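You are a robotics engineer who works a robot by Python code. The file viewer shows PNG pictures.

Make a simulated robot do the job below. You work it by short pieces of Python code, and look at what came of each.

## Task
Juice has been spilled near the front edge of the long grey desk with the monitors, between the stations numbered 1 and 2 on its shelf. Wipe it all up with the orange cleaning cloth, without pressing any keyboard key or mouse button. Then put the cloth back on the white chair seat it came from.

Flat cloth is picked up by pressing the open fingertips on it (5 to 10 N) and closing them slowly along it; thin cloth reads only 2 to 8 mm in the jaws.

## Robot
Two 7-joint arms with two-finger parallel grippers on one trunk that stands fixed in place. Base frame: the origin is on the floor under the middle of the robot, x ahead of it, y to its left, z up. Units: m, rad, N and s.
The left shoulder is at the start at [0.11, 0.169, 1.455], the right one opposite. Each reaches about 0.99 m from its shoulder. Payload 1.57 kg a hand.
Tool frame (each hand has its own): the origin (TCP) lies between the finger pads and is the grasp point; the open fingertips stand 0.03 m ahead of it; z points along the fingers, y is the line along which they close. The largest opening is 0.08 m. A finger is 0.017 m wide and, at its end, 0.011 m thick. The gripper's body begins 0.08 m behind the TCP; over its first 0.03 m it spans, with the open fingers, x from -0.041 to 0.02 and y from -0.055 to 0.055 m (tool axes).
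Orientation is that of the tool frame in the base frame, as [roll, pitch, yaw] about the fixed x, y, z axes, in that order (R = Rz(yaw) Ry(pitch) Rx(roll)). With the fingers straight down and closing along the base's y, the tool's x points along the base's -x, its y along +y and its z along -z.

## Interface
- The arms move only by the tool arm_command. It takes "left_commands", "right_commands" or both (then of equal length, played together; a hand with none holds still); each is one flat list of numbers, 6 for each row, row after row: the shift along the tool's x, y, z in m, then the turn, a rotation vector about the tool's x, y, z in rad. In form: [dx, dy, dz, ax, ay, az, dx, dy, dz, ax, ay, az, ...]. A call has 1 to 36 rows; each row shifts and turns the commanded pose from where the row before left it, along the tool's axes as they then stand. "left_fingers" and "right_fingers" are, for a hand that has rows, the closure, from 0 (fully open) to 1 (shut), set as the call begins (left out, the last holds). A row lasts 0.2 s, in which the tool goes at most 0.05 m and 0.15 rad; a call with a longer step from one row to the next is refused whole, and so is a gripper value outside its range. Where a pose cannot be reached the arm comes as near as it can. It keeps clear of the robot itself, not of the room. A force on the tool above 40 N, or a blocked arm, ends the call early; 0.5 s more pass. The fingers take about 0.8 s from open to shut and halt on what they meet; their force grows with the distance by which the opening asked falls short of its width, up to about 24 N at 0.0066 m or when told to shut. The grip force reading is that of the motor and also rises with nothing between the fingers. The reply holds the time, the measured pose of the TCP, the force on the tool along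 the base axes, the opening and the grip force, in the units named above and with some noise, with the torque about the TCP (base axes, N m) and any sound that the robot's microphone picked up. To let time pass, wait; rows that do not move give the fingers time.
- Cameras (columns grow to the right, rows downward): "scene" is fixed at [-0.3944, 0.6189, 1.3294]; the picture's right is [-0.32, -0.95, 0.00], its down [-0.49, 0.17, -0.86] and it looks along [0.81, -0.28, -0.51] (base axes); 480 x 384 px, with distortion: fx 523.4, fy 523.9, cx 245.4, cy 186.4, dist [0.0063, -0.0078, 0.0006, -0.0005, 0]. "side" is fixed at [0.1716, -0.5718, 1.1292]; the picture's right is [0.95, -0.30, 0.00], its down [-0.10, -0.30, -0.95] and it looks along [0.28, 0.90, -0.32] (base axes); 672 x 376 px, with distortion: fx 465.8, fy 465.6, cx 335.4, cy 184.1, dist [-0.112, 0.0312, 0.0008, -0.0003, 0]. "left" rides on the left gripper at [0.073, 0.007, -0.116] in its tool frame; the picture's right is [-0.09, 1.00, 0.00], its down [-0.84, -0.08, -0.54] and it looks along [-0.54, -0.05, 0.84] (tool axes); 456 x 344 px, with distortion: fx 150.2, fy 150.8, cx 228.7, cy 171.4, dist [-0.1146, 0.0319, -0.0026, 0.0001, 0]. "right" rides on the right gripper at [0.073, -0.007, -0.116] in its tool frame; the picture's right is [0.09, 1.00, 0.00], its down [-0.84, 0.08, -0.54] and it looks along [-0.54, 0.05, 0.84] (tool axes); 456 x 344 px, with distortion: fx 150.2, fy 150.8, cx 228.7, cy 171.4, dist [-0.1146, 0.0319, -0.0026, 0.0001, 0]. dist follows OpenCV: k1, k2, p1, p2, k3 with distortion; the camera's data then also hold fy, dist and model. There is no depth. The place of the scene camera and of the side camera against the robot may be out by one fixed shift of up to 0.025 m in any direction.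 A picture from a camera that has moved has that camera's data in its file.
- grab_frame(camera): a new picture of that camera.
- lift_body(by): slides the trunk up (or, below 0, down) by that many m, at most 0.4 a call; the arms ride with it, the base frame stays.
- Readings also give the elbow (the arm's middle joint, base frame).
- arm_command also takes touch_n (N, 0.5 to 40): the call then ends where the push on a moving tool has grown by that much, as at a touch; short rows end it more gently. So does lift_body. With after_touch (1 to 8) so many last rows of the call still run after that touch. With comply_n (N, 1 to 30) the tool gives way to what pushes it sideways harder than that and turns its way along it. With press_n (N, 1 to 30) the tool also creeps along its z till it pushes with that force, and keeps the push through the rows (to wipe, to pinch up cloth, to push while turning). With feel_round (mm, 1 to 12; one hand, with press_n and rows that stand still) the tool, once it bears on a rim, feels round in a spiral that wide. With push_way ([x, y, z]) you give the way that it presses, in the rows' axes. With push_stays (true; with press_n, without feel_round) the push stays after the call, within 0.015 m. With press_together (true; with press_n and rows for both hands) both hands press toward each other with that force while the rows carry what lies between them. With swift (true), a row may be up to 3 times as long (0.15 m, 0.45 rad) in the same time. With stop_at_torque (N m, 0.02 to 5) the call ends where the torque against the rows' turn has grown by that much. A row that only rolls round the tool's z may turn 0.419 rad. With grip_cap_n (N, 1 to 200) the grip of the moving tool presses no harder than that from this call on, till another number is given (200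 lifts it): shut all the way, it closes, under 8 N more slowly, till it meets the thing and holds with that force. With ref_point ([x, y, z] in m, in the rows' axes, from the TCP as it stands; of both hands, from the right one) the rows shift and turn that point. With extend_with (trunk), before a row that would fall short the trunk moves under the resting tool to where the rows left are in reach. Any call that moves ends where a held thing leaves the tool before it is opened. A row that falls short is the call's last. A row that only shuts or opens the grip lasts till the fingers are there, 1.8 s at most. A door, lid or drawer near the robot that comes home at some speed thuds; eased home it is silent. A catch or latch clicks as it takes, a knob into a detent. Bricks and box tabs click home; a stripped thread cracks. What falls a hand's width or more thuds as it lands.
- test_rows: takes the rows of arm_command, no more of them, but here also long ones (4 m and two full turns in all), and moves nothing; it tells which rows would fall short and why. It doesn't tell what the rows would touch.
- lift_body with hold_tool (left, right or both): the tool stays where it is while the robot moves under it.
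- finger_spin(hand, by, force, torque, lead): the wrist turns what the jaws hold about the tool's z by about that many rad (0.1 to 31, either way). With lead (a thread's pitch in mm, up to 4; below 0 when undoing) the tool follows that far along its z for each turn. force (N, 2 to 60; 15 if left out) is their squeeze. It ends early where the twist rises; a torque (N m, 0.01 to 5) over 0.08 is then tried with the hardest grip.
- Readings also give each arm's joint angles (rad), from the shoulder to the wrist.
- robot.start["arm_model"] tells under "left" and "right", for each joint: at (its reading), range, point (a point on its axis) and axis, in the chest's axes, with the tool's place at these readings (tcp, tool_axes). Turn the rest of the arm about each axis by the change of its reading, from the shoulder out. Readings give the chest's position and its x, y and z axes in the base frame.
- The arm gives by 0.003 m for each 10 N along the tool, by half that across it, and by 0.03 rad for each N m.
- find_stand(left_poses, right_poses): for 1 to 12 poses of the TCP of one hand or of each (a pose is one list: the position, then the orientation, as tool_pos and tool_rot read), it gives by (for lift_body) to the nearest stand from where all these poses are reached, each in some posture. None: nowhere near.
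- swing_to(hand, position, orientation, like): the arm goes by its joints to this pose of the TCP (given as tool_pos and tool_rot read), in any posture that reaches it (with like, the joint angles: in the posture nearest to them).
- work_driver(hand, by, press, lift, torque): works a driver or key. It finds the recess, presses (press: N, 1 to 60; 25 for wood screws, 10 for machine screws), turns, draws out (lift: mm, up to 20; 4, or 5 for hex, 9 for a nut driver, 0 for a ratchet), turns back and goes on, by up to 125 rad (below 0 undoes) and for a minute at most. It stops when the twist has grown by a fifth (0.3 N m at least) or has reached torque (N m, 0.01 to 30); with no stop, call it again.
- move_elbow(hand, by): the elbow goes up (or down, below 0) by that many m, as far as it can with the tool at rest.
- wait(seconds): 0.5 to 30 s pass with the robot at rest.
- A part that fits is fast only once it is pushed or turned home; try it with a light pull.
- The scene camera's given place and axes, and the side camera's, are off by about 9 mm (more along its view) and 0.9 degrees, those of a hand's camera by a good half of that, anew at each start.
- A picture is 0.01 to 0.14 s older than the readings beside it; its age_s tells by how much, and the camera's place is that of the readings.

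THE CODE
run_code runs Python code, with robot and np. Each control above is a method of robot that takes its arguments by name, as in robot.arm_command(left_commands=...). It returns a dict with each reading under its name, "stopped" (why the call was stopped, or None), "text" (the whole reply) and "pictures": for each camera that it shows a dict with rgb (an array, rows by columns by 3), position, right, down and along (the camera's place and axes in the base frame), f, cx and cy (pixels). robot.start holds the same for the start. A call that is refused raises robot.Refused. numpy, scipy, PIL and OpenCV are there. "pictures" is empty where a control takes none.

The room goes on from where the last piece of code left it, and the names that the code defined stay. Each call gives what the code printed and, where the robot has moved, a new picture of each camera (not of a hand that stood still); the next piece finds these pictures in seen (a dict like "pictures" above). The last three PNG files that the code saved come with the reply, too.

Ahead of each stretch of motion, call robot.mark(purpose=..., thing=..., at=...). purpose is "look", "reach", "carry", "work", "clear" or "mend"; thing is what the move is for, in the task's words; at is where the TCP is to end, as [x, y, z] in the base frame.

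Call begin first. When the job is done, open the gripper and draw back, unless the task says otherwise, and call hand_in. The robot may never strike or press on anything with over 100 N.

Request:
begin()

```text
The code runs in /workdir/runs/start0.
t: 0.0
left_tool_pos: [0.4168, 0.5788, 0.9843]
left_tool_rot: [3.14, 0.0, -3.141]
left_ft_force: [-1.2, 0.7, 0.0]
left_ft_torque: [-0.03, -0.01, -0.02]
left_finger_gap: 0.08
left_gripper_force: 0.0
left_joint angles: [0.178, 0.264, 0.634, 0.244, 0.867, -0.688, -0.824]
left_elbow: [0.2847, 0.4377, 1.2028]
right_tool_pos: [0.6359, 0.0904, 1.0145]
right_tool_rot: [-3.14, 0.0, -3.139]
right_ft_force: [0.1, -0.1, -0.4]
right_ft_torque: [0.01, -0.01, -0.02]
right_finger_gap: 0.0799
right_gripper_force: 0.0
right_joint angles: [-0.958, 0.442, 0.351, 0.133, 0.168, -0.635, 0.326]
right_elbow: [0.445, 0.0274, 1.2546]
trunk travel left (down, up): [-0.769, 0.121]
chest position: [0.0028, 0.0022, 1.3702]
chest axes: [[1.0, 0.0, -0.0027], [0.0, 1.0, -0.0017], [0.0027, 0.0017, 1.0]]
at 0 s; pictures: scene, right, left, side
```

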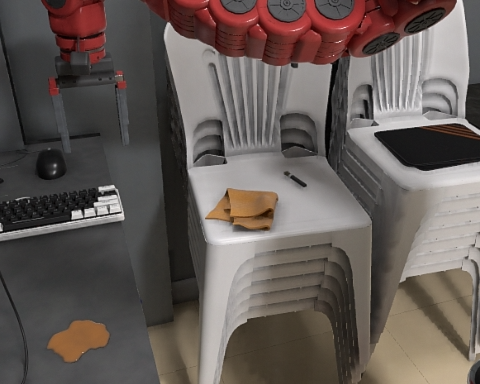

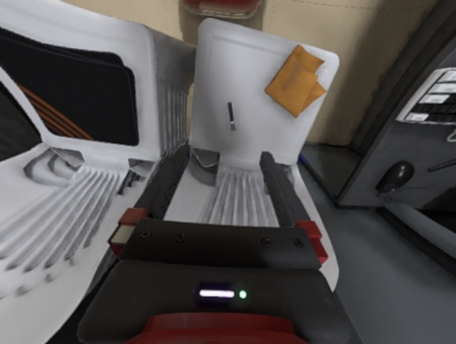

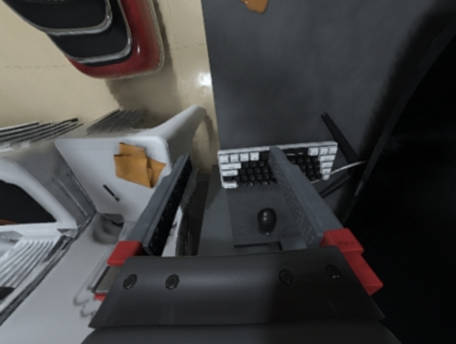

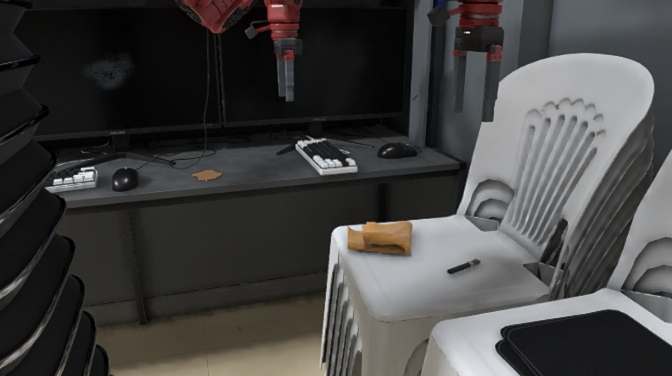

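```python
import cv2, json
from PIL import Image
S=robot.start
print(S.keys())
for k,p in S['pictures'].items():
    print(k,{a:b for a,b in p.items() if a!='rgb'})
    Image.fromarray(p['rgb']).save(f'start_{k}.png')
    Image.fromarray(p['rgb']).resize((p['rgb'].shape[1]*3,p['rgb'].shape[0]*3),Image.LANCZOS).save(f'big_{k}.png')
print(S['arm_model'])
```

```text
dict_keys(['stopped', 'text', 't', 'left_tool_pos', 'left_tool_rot', 'left_ft_force', 'left_ft_torque', 'left_finger_gap', 'left_gripper_force', 'left_joint angles', 'left_elbow', 'right_tool_pos', 'right_tool_rot', 'right_ft_force', 'right_ft_torque', 'right_finger_gap', 'right_gripper_force', 'right_joint angles', 'right_elbow', 'trunk travel left (down, up)', 'chest position', 'chest axes', 'pictures', 'arm_model'])
scene {'position': array([-0.3944,  0.6189,  1.3294]), 'right': array([-0.3219, -0.9468,  0.    ]), 'down': array([-0.4864,  0.1654, -0.8579]), 'along': array([ 0.8123, -0.2762, -0.5137]), 'f': 523.4, 'cx': 245.4, 'cy': 186.4, 'fy': 523.9, 'dist': array([ 0.0063, -0.0078,  0.0006, -0.0005,  0.    ]), 'model': 'radial', 'age_s': 0.089}
right {'position': array([0.5631, 0.0838, 1.1293]), 'right': array([-0.0939,  0.9955, -0.0032]), 'down': array([0.8375, 0.0808, 0.5403]), 'along': array([ 0.5382,  0.0481, -0.8414]), 'f': 150.2, 'cx': 228.7, 'cy': 171.4, 'fy': 150.8, 'dist': array([-1.146e-01,  3.190e-02, -2.600e-03,  1.000e-04,  0.000e+00]), 'model': 'radial', 'age_s': 0.069}
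left {'position': array([0.344 , 0.5851, 1.0993]), 'right': array([ 0.0929,  0.9956, -0.    ]), 'down': array([ 0.8369, -0.0781,  0.5416]), 'along': array([ 0.5393, -0.0504, -0.8406]), 'f': 150.2, 'cx': 228.7, 'cy': 171.4, 'fy': 150.8, 'dist': array([-1.146e-01,  3.190e-02, -2.600e-03,  1.000e-04,  0.000e+00]), 'model': 'radial', 'age_s': 0.089}
side {'position': array([ 0.1716, -0.5718,  1.1292]), 'right': array([ 0.9544, -0.2985,  0.    ]), 'down': array([-0.0952, -0.3042, -0.9478]), 'along': array([ 0.283 ,  0.9046, -0.3188]), 'f': 465.8, 'cx': 335.4, 'cy': 184.1, 'fy': 465.6, 'dist': array([-0.112 ,  0.0312,  0.0008, -0.0003,  0.    ]), 'model': 'radial', 'age_s': 0.084}
{'left': {'at': [0.17715, 0.26372, 0.63321, 0.24522, 0.86656, -0.68731, -0.8238], 'range': [[-2.46091, 2.46091], [-0.41888, 0.64577], [-0.62832, 0.62832], [-0.29671, 0.64577], [-2.86234, 2.86234], [-0.68068, 0.68068], [-3.00197, 3.00197]], 'point': [[0.1061, 0.1669, 0.0861], [0.1499, 0.175, -0.1041], [0.2169, 0.2217, -0.1769], [0.2806, 0.4336, -0.1633], [0.315, 0.4708, -0.1359], [0.411, 0.5744, -0.1652], [0.4113, 0.5746, -0.2252]], 'axis': [[-0.0027, -0.0017, 1.0], [0.5288, -2.953, -0.0035], [1.3803, 0.2454, 1.4264], [2.8898, -0.6973, -2.6764], [-0.5969, -0.6457, -0.4763], [2.2012, -2.0383, 0.0048], [-0.0048, -0.0028, 1.0]], 'slides': [False, False, False, False, False, False, False], 'tcp': [0.412, 0.575, -0.3802], 'tool_axes': [[-1.0, 0.0, -0.0048], [0.0, 1.0, 0.0028], [0.0048, 0.0028, -1.0]]}, 'right': {'at': [-0.95801, 0.44157, 0.35081, 0.13334, 0.16668, -0.636, 0.3262], 'range': [[-2.46091, 2.46091], [-0.41888, 0.64577], [-0.62832, 0.62832], [-0.29671, 0.64577], [-2.86234, 2.86234], [-0.68068, 0.68068], [-3.00197, 3.00197]], 'point': [[0.1061, -0.1718, 0.0856], [0.1463, -0.115, -0.0878], [0.2248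, -0.0377, -0.1147], [0.4441, 0.0237, -0.1117], [0.4955, 0.0411, -0.0924], [0.6289, 0.0864, -0.1369], [0.6292, 0.0865, -0.1969]], 'axis': [[0.0027, 0.0017, -1.0], [2.4543, -1.7252, 0.0037], [-0.2751, -0.3956, -1.9411], [1.0575, -3.8066, 0.6259], [0.892, 0.303, 0.3355], [0.9647, -2.8407, 0.0004], [0.0046, 0.0014, -1.0]], 'slides': [False, False, False, False, False, False, False], 'tcp': [0.6299, 0.0867, -0.3519], 'tool_axes': [[-1.0, -0.0013, -0.0046], [-0.0013, 1.0, 0.0014], [0.0046, 0.0014, -1.0]]}}
at 0 s; pictures: start_left.png, big_left.png, start_side.png
```

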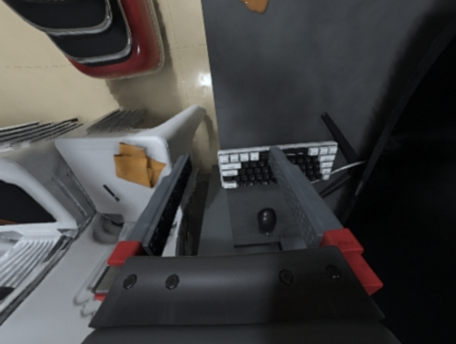

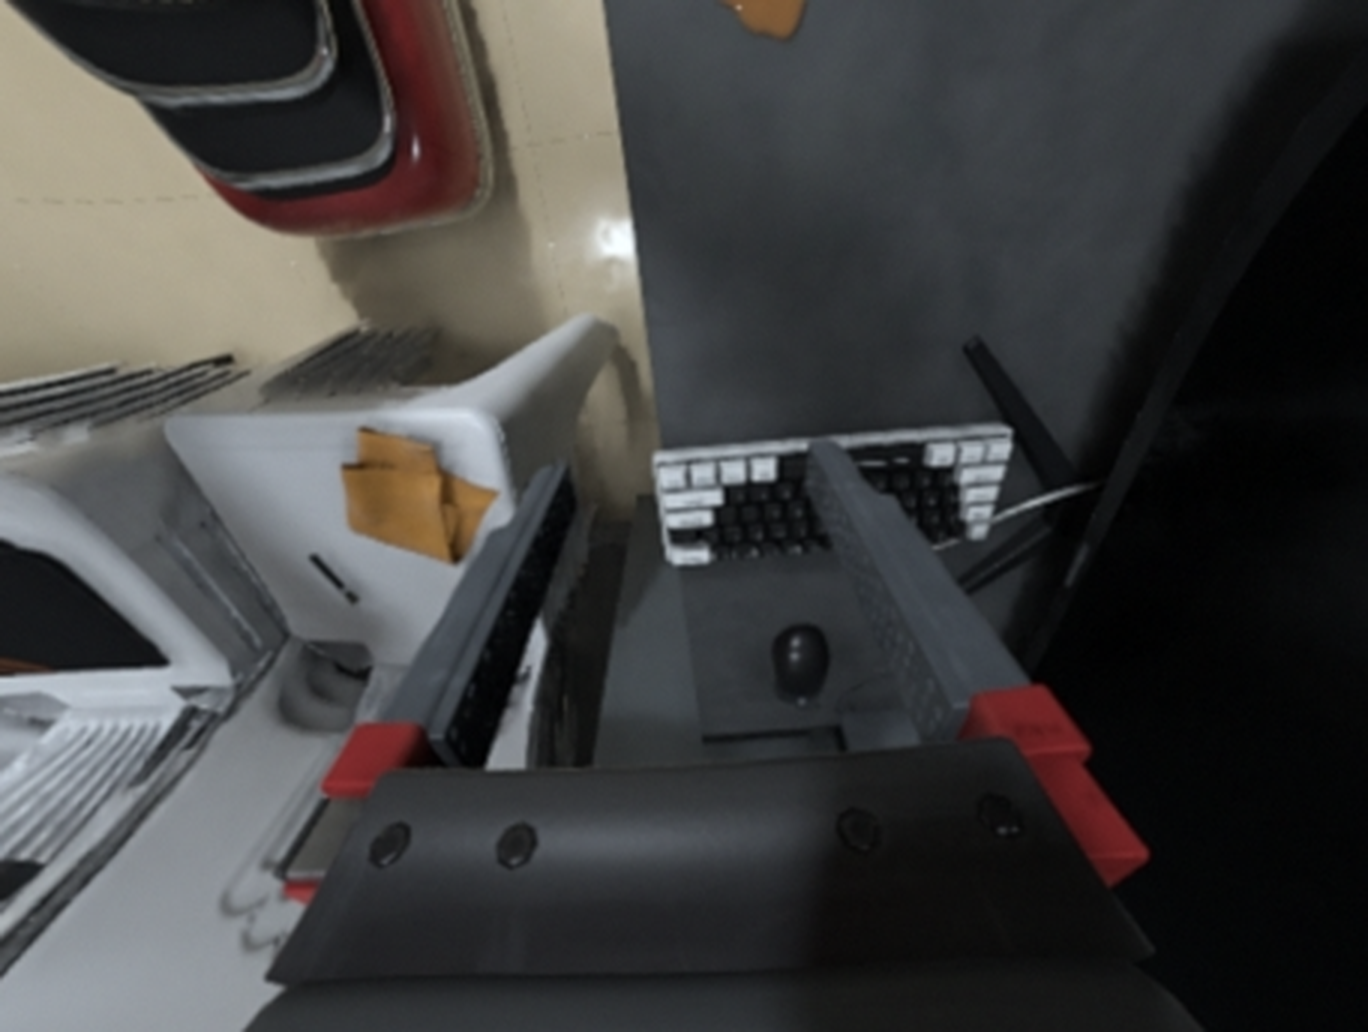

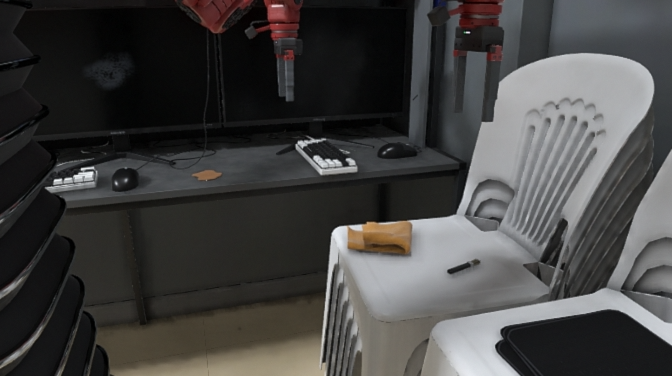

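View /workdir/runs/start0/big_scene.png

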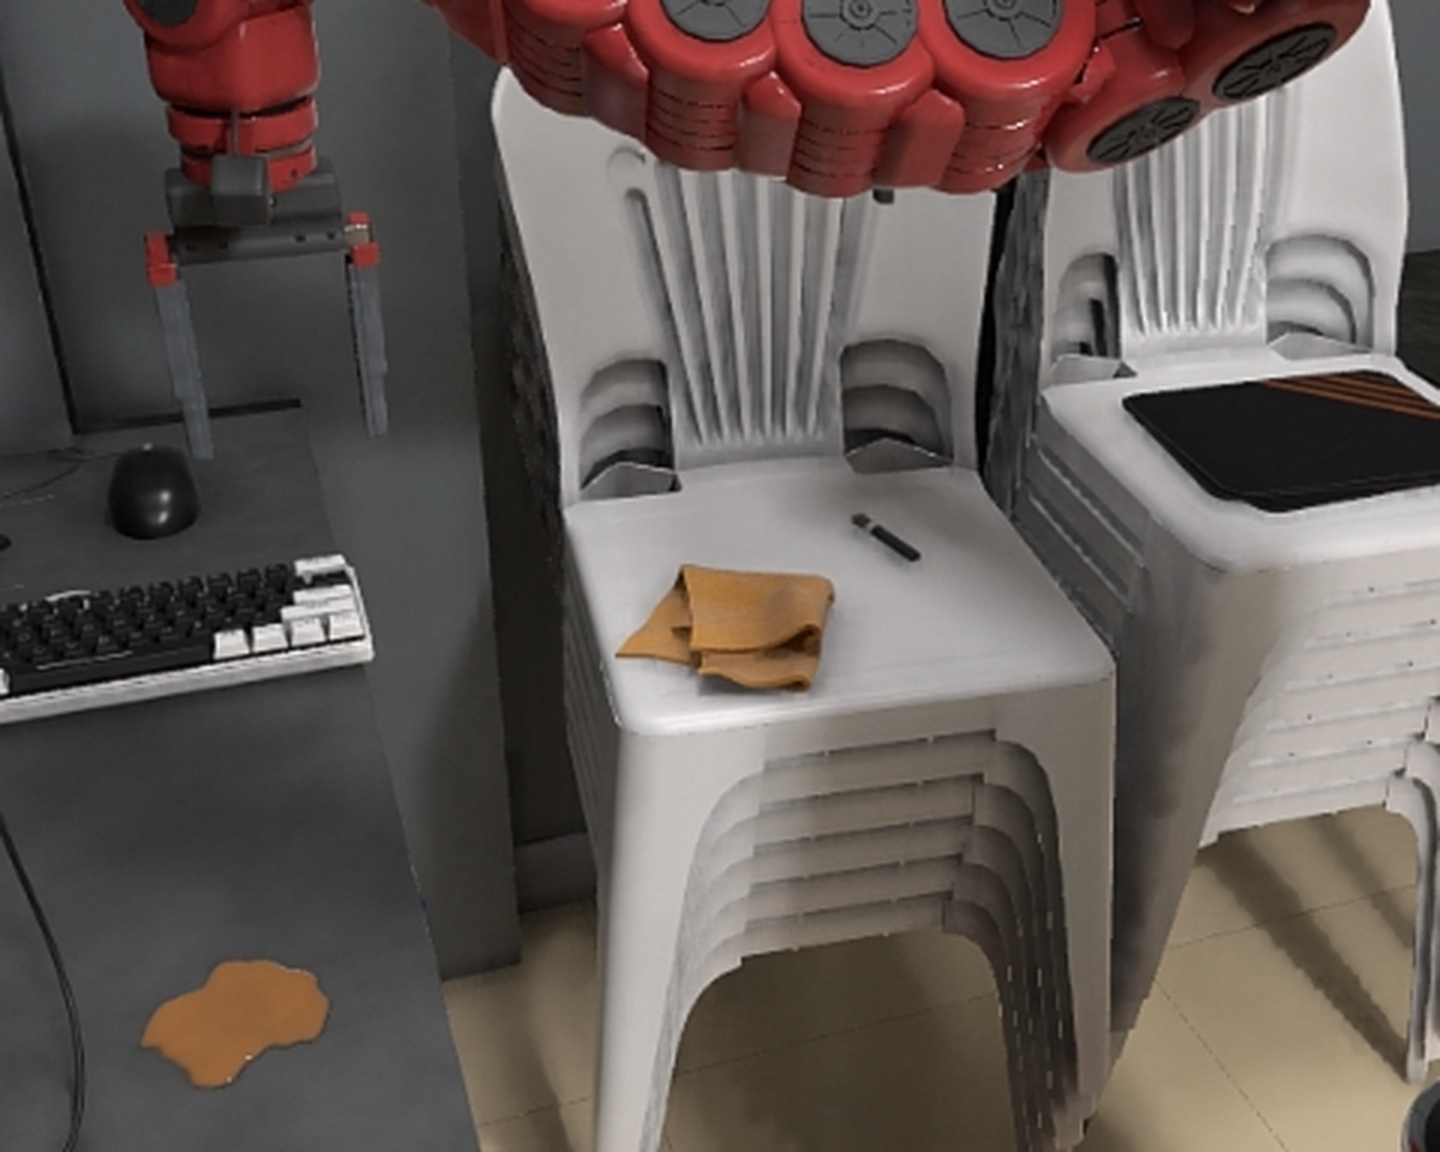

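View /workdir/runs/start0/big_side.png

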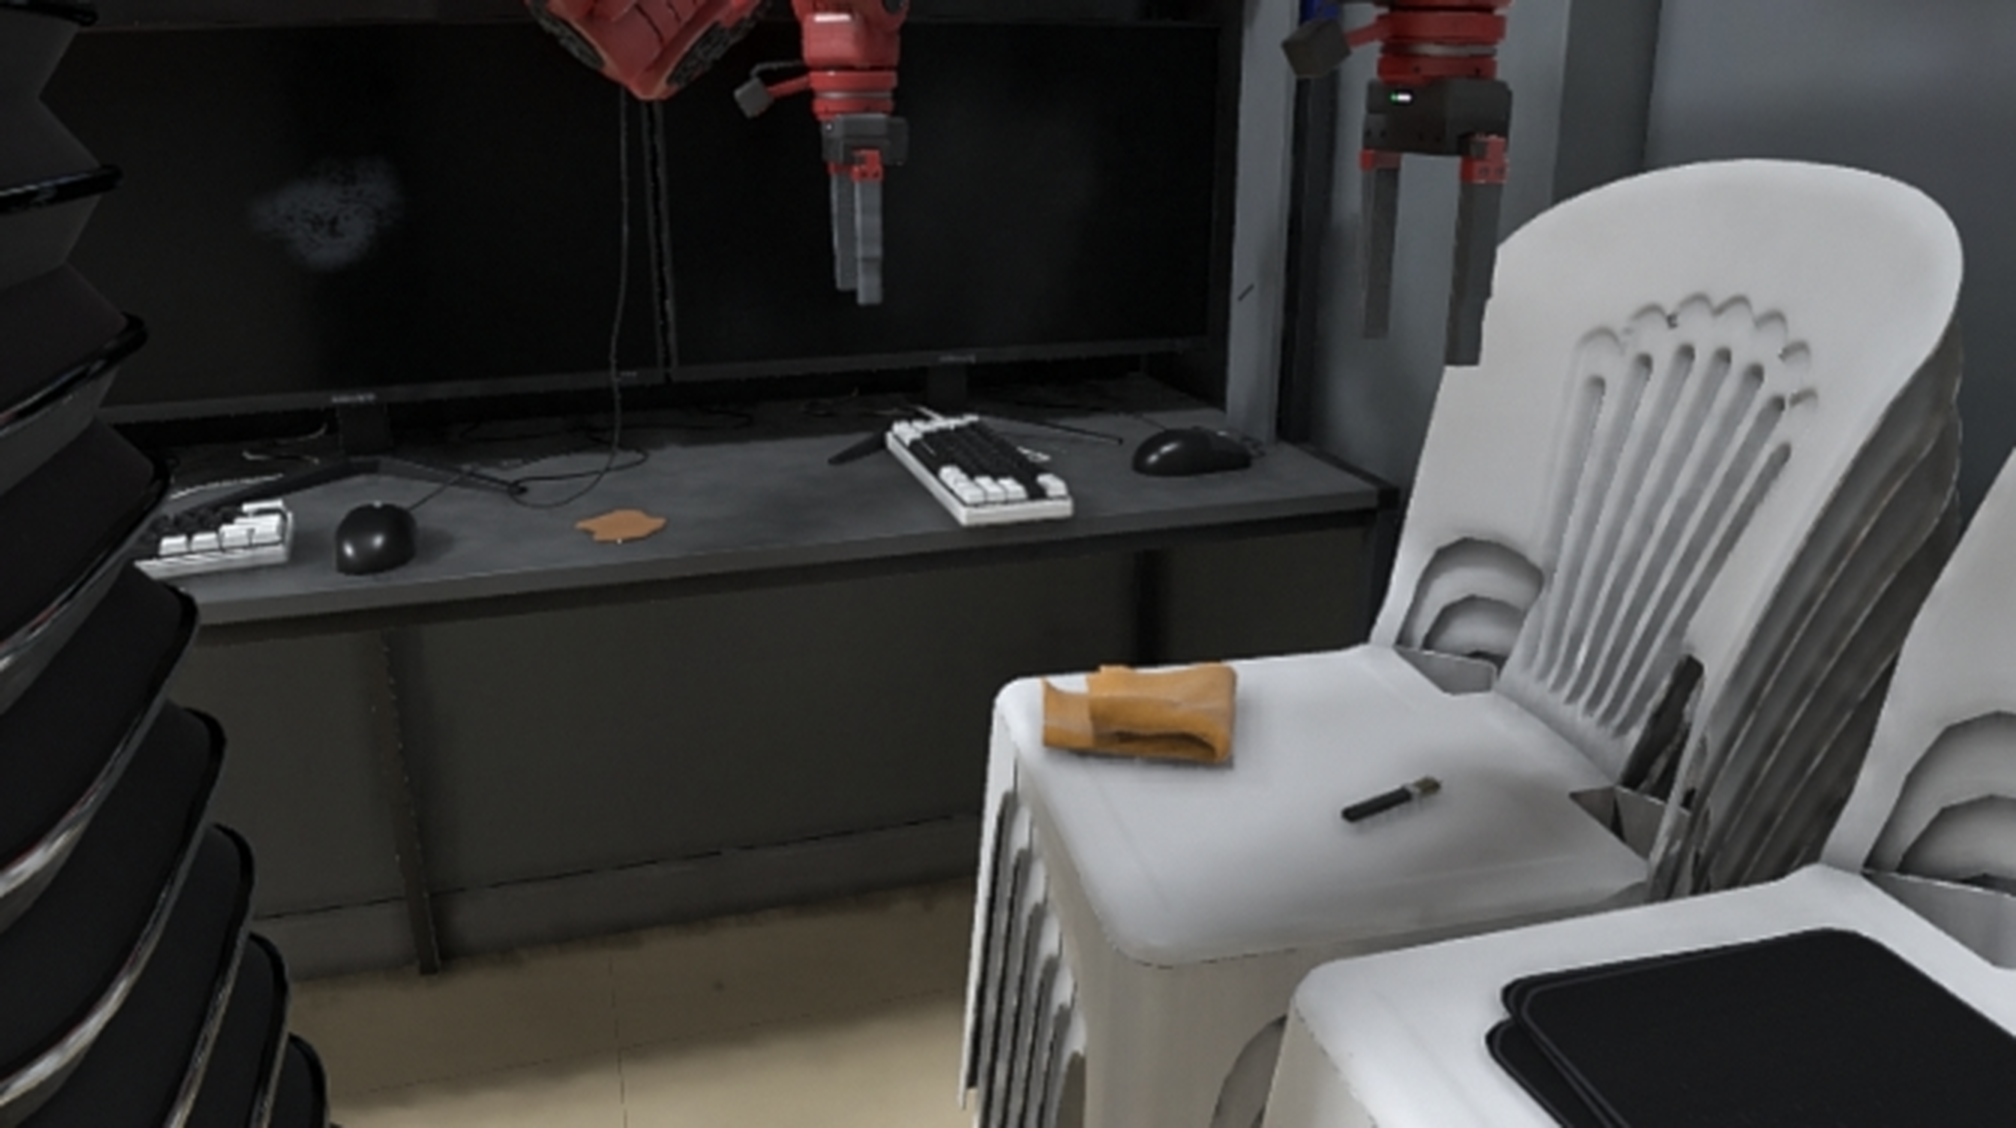

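View /workdir/runs/start0/big_right.png

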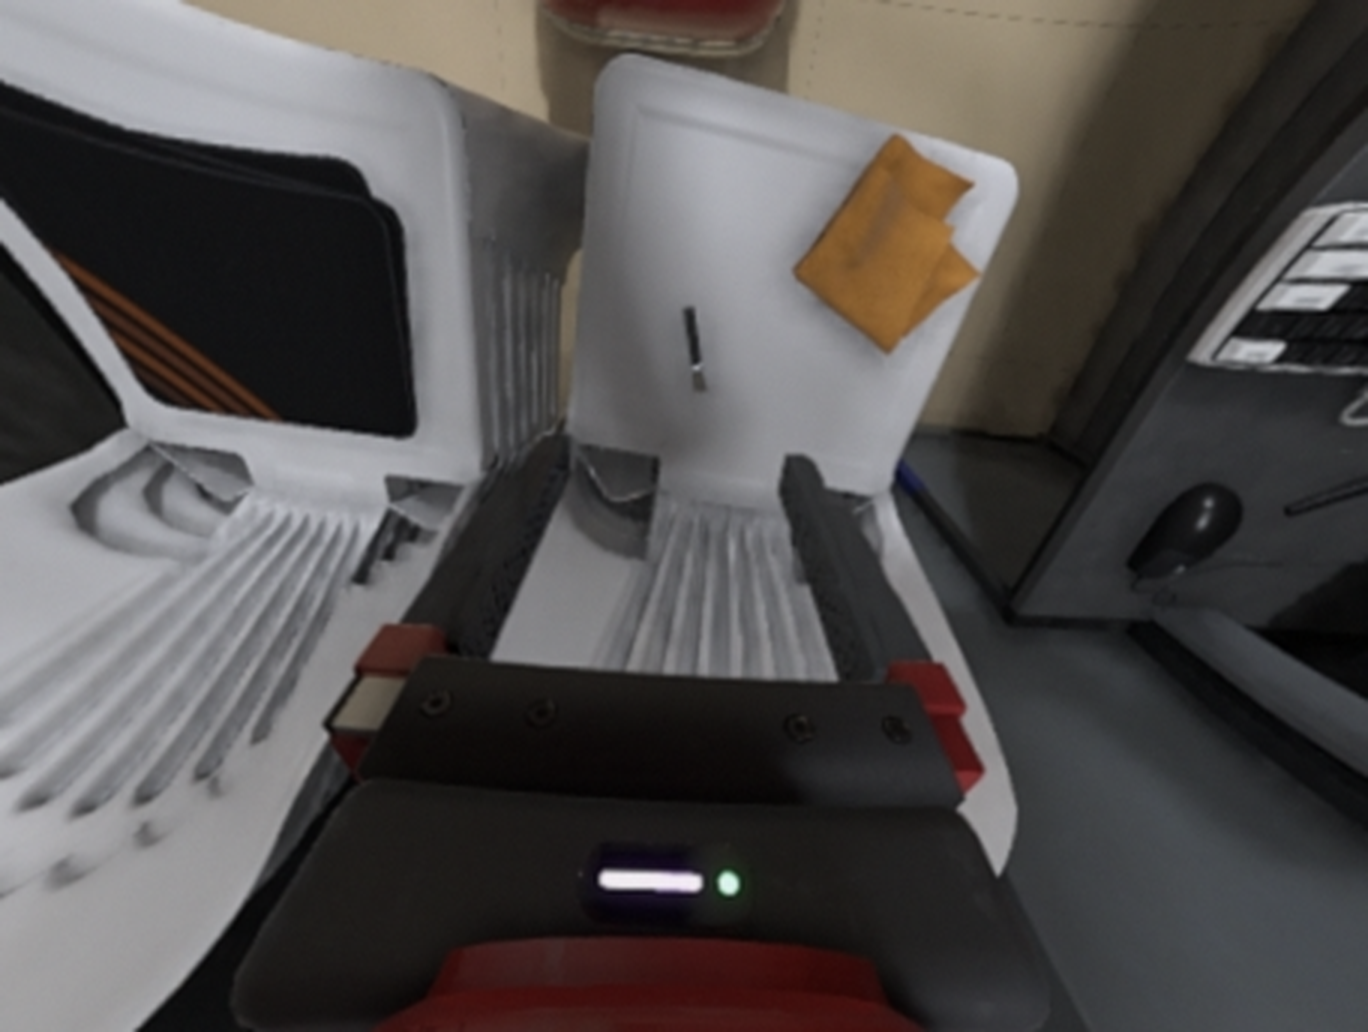

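```python
from scipy.spatial.transform import Rotation as Rot
np.set_printoptions(precision=4,suppress=True)
def ray(p,u,v):
    K=np.array([[p['f'],0,p['cx']],[0,p.get('fy',p['f']),p['cy']],[0,0,1]])
    xy=cv2.undistortPointsIter(np.array([[[u,v]]],float),K,np.array(p['dist'],float),None,None,(3,100,1e-9))[0,0]
    d=np.array(p['right'])*xy[0]+np.array(p['down'])*xy[1]+np.array(p['along'])
    return np.array(p['position']),d/np.linalg.norm(d)
def proj(p,X):
    K=np.array([[p['f'],0,p['cx']],[0,p.get('fy',p['f']),p['cy']],[0,0,1]])
    X=np.atleast_2d(X)-p['position']
    C=np.stack([X@p['right'],X@p['down'],X@p['along']],1)
    return cv2.projectPoints(C,np.zeros(3),np.zeros(3),K,np.array(p['dist'],float))[0][:,0]
def tri(obs):
    A=np.zeros((3,3));b=np.zeros(3);rs=[]
    for p,u,v in obs:
        o,d=ray(p,u,v);M=np.eye(3)-np.outer(d,d);A+=M;b+=M@o;rs.append((o,d))
    X=np.linalg.solve(A,b)
    return X,np.array([np.linalg.norm(np.cross(X-o,d)) for o,d in rs])
def onz(p,u,v,z):
    o,d=ray(p,u,v);return o+d*(z-o[2])/d[2]
P=S['pictures'];sc,sd,L0,R0=P['scene'],P['side'],P['left'],P['right']
def b(p,u,v): return (p,(u+.5)/3-.5,(v+.5)/3-.5)
print('cloth tip',tri([b(sc,616,656),b(L0,498,491),b(R0,979,273)]))
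print('cloth far-left top',tri([b(sc,684,566),b(L0,453,562),b(R0,888,352)]))
print('cloth far-right',tri([b(sc,832,582),b(L0,349,528),b(R0,795,270),b(sd,1235,700)]))
print('cloth near-right',tri([b(sc,808,688),b(L0,361,428),b(R0,896,134),b(sd,1043,745)]))
print('cloth near-left',tri([b(sc,699,673),b(L0,434,446),b(R0,974,184),b(sd,1043,678)]))
print('pen tip',tri([b(sc,917,558),b(L0,313,556),b(R0,689,308),b(sd,1344,817)]))
print('pen tip2',tri([b(sc,856,517),b(L0,355,601),b(R0,700,390),b(sd,1438,783)]))
print('spill',tri([b(sc,236,1018),b(sd,621,525)]))
print('kbd corner',tri([b(sc,372,655),b(sd,965,523),b(L0,657,455)]))
print('mouse',tri([b(sc,153,492),b(sd,1190,452),b(L0,800,660),b(R0,1190,528)]))
print('desk corner',tri([b(sc,300,406),b(sd,1380,490),b(L0,703,737),b(R0,1012,615)]))
print('left fingers',tri([b(sc,202,458),b(sd,846,289)]),tri([b(sc,377,434),b(sd,870,303)]))
for y in (0.5788+.0455,0.5788-.0455):
    X=np.array([0.4168,y,0.9543]);print(proj(sc,X)*3+1,proj(sd,X)*3+1)
for y in (0.0904+.0455,0.0904-.0455):
    X=np.array([0.6359,y,0.9845]);print(proj(sc,X)*3+1,proj(sd,X)*3+1)
```

```text
cloth tip (array([0.563 , 0.3698, 0.6651]), array([0.0213, 0.0183, 0.0062]))
cloth far-left top (array([0.6421, 0.2929, 0.6854]), array([0.0204, 0.0174, 0.0056]))
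cloth far-right (array([0.5737, 0.1971, 0.7112]), array([0.0305, 0.0083, 0.0223, 0.0245]))
cloth near-right (array([0.4655, 0.2565, 0.6837]), array([0.0222, 0.0171, 0.0138, 0.0116]))
cloth near-left (array([0.4905, 0.3315, 0.6956]), array([0.0207, 0.0141, 0.0165, 0.0146]))
pen tip (array([0.6168, 0.1045, 0.6827]), array([0.024 , 0.0151, 0.016 , 0.0108]))
pen tip2 (array([0.695 , 0.1233, 0.6835]), array([0.0259, 0.0146, 0.0156, 0.0089]))
spill (array([0.1939, 0.6751, 0.752 ]), array([0.0022, 0.0022]))
kbd corner (array([0.4904, 0.5597, 0.7585]), array([0.0156, 0.0051, 0.0171]))
mouse (array([0.7681, 0.6883, 0.7574]), array([0.0161, 0.0171, 0.0127, 0.0143]))
desk corner (array([0.9244, 0.5623, 0.7438]), array([0.0192, 0.0171, 0.0164, 0.0216]))
left fingers (array([0.402 , 0.6486, 0.954 ]), array([0.0064, 0.0064])) (array([0.4037, 0.557 , 0.9536]), array([0.0072, 0.0072]))
[[244.9881 427.3122]] [[865.5026 298.4413]]
[[413.9764 404.0939]] [[888.6172 313.7895]]
[[909.0821 169.7176]] [[1398.825   346.8639]]
[[1020.7613  157.9212]] [[1491.7204  376.4669]]
at 0 s; pictures: none, as the robot has not moved
```

```python
def avg(cam,n=6):
    ims=[];
    for i in range(n):
        r=robot.grab_frame(camera=cam);p=r['pictures'][cam];ims.append(p['rgb'].astype(float))
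    p=dict(p);p['rgb']=np.mean(ims,0).round().astype(np.uint8);return p
A={c:avg(c) for c in ('scene','side','left','right')}
def crop(p,x0,y0,x1,y1,s,name,gam=1.0,pts=None,grid=10):
    im=p['rgb'][y0:y1,x0:x1]
    im=(255*(im/255.)**gam).astype(np.uint8)
    im=cv2.resize(im,None,fx=s,fy=s,interpolation=cv2.INTER_CUBIC)
    if grid:
        for x in range((x0+grid-1)//grid*grid,x1,grid):
            X=int((x-x0+.5)*s);cv2.line(im,(X,0),(X,8),(0,255,0),1);cv2.putText(im,str(x),(X-12,20),0,.38,(0,255,0),1)
            for y in range((y0+grid-1)//grid*grid,y1,grid):
                cv2.circle(im,(X,int((y-y0+.5)*s)),1,(0,255,0),-1)
        for y in range((y0+grid-1)//grid*grid,y1,grid):
            Y=int((y-y0+.5)*s);cv2.putText(im,str(y),(0,Y+4),0,.38,(0,255,0),1)
    if pts is not None:
        for u,v in pts: cv2.drawMarker(im,(int((u-x0+.5)*s),int((v-y0+.5)*s)),(255,0,255),0,10,1)
    if name: Image.fromarray(im).save(name)
    return im
crop(A['scene'],190,160,320,250,9,'c1.png');crop(A['side'],325,200,495,290,8,'c2.png');crop(A['right'],210,30,350,140,8,'c3.png');
```

```text
at 0 s; pictures: c1.png, c2.png, c3.png
```

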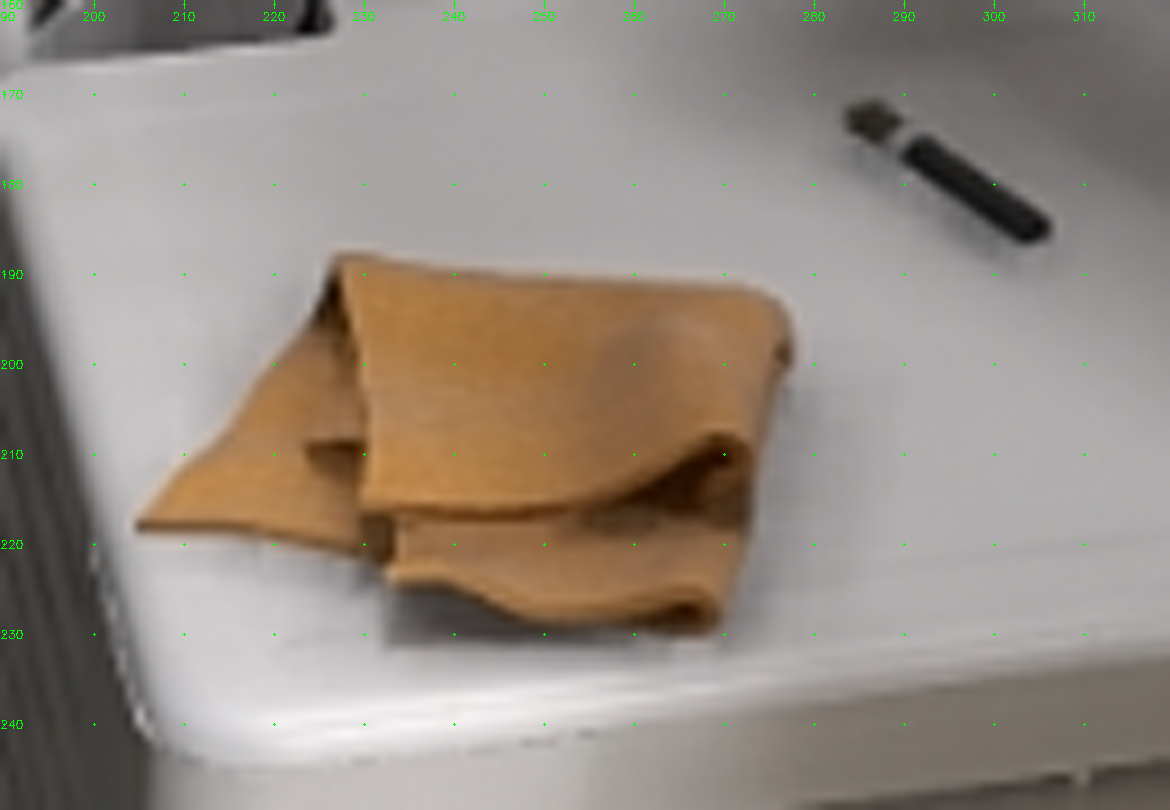

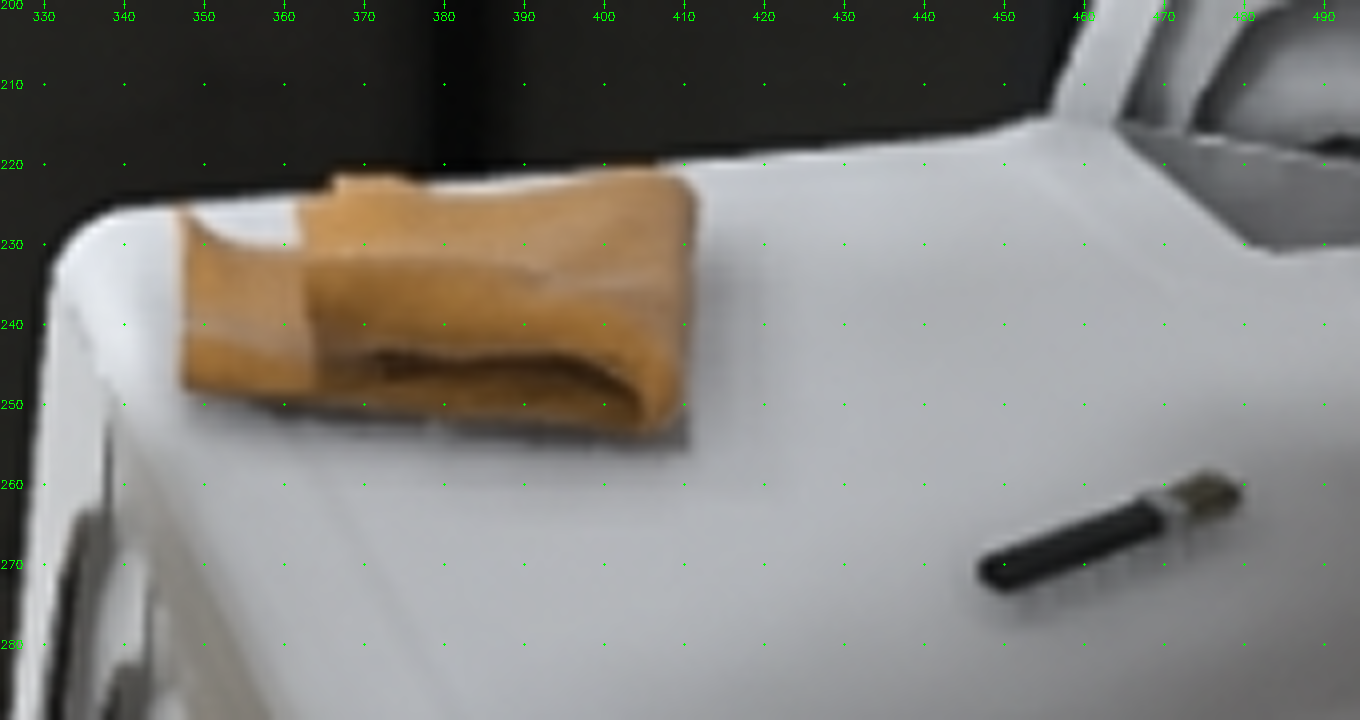

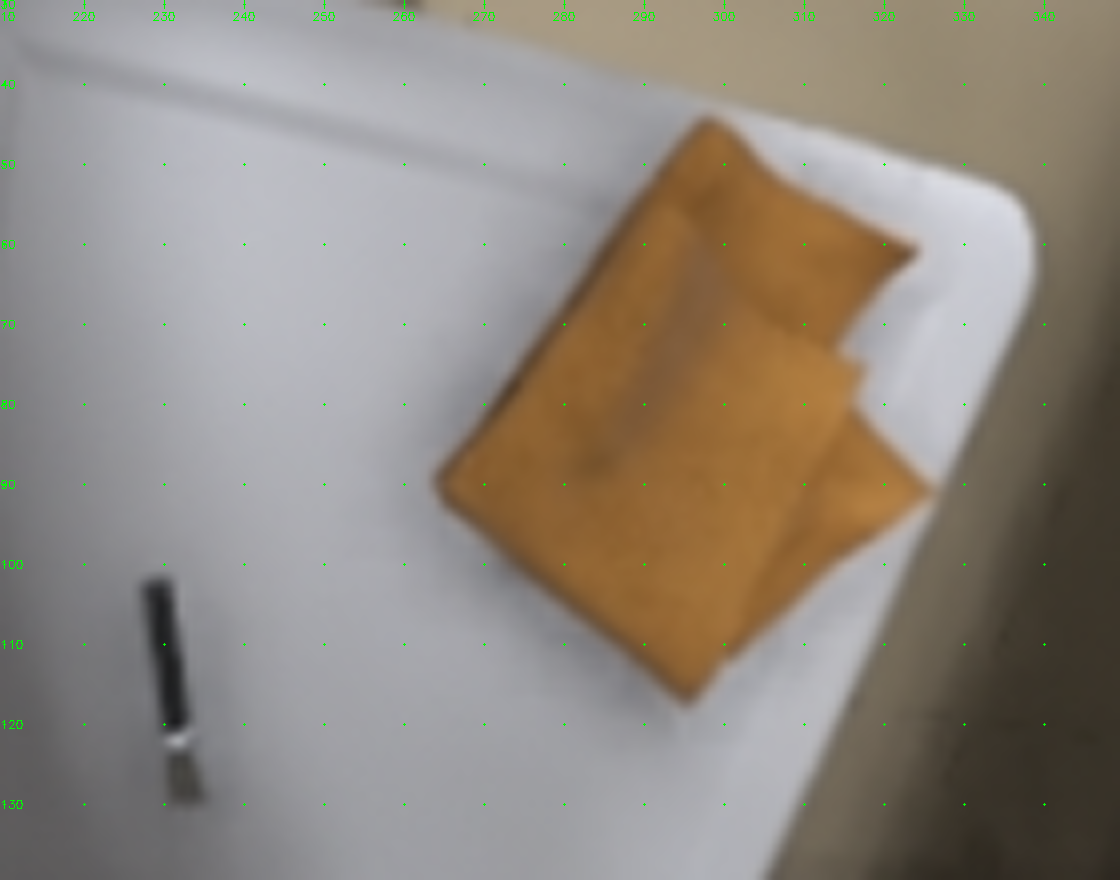

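```python
crop(A['scene'],0,60,160,250,6,'c1.png',0.7);crop(A['side'],255,30,520,190,5,'c2.png',0.6);crop(A['left'],90,100,350,260,5,'c3.png',0.7);
```

```text
at 0 s; pictures: c1.png, c2.png, c3.png
```

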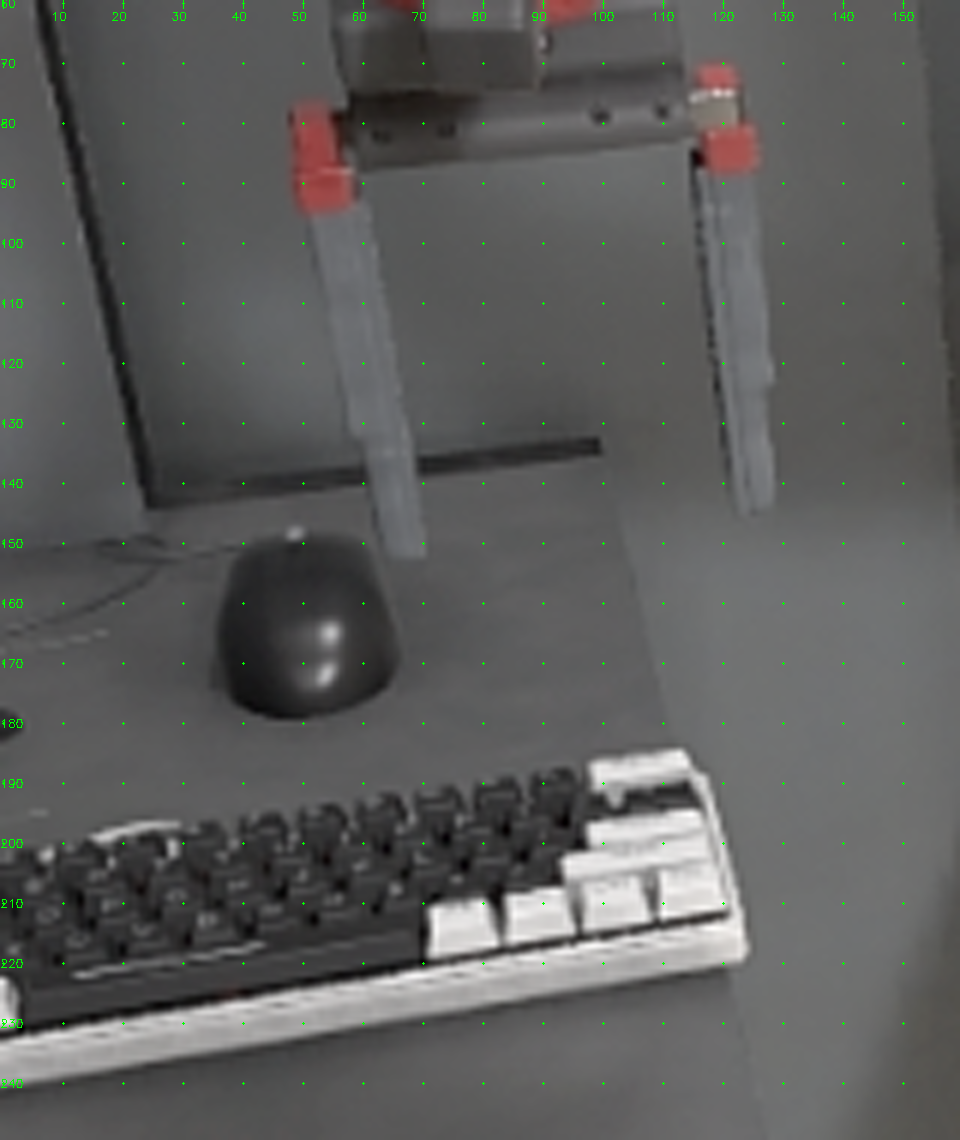

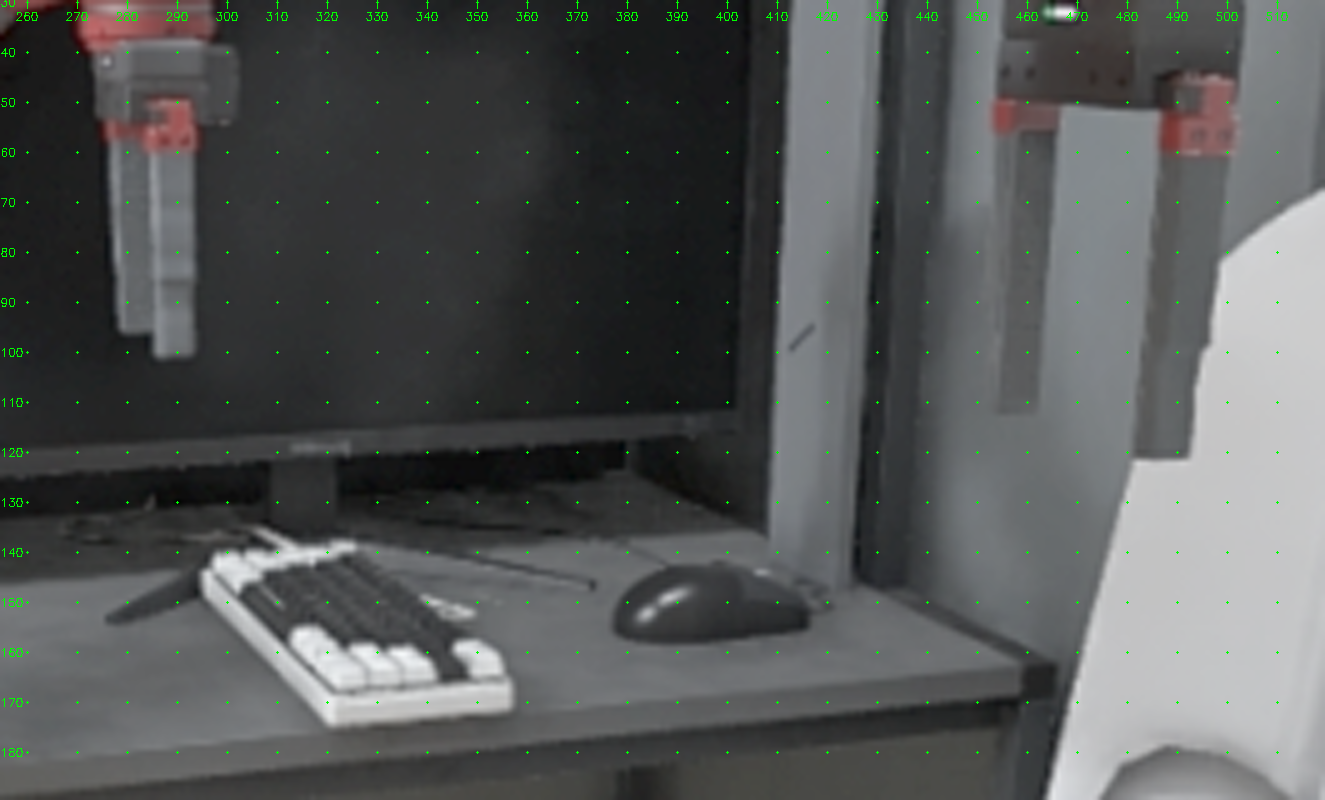

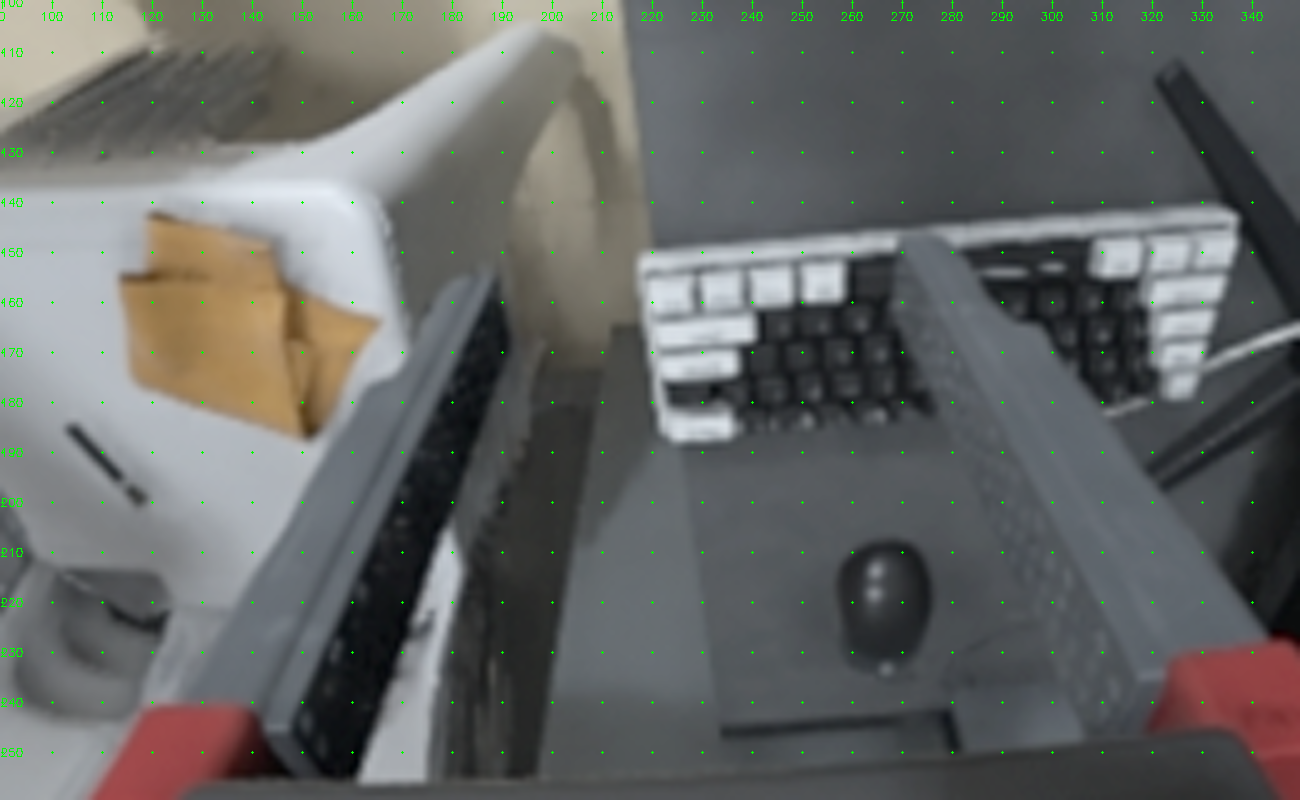

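```python
crop(A['scene'],0,250,170,384,7,'c1.png',0.7);crop(A['side'],30,0,320,220,5,'c2.png',0.45);crop(A['left'],190,0,456,180,5,'c3.png',0.5);
```

```text
at 0 s; pictures: c1.png, c2.png, c3.png
```

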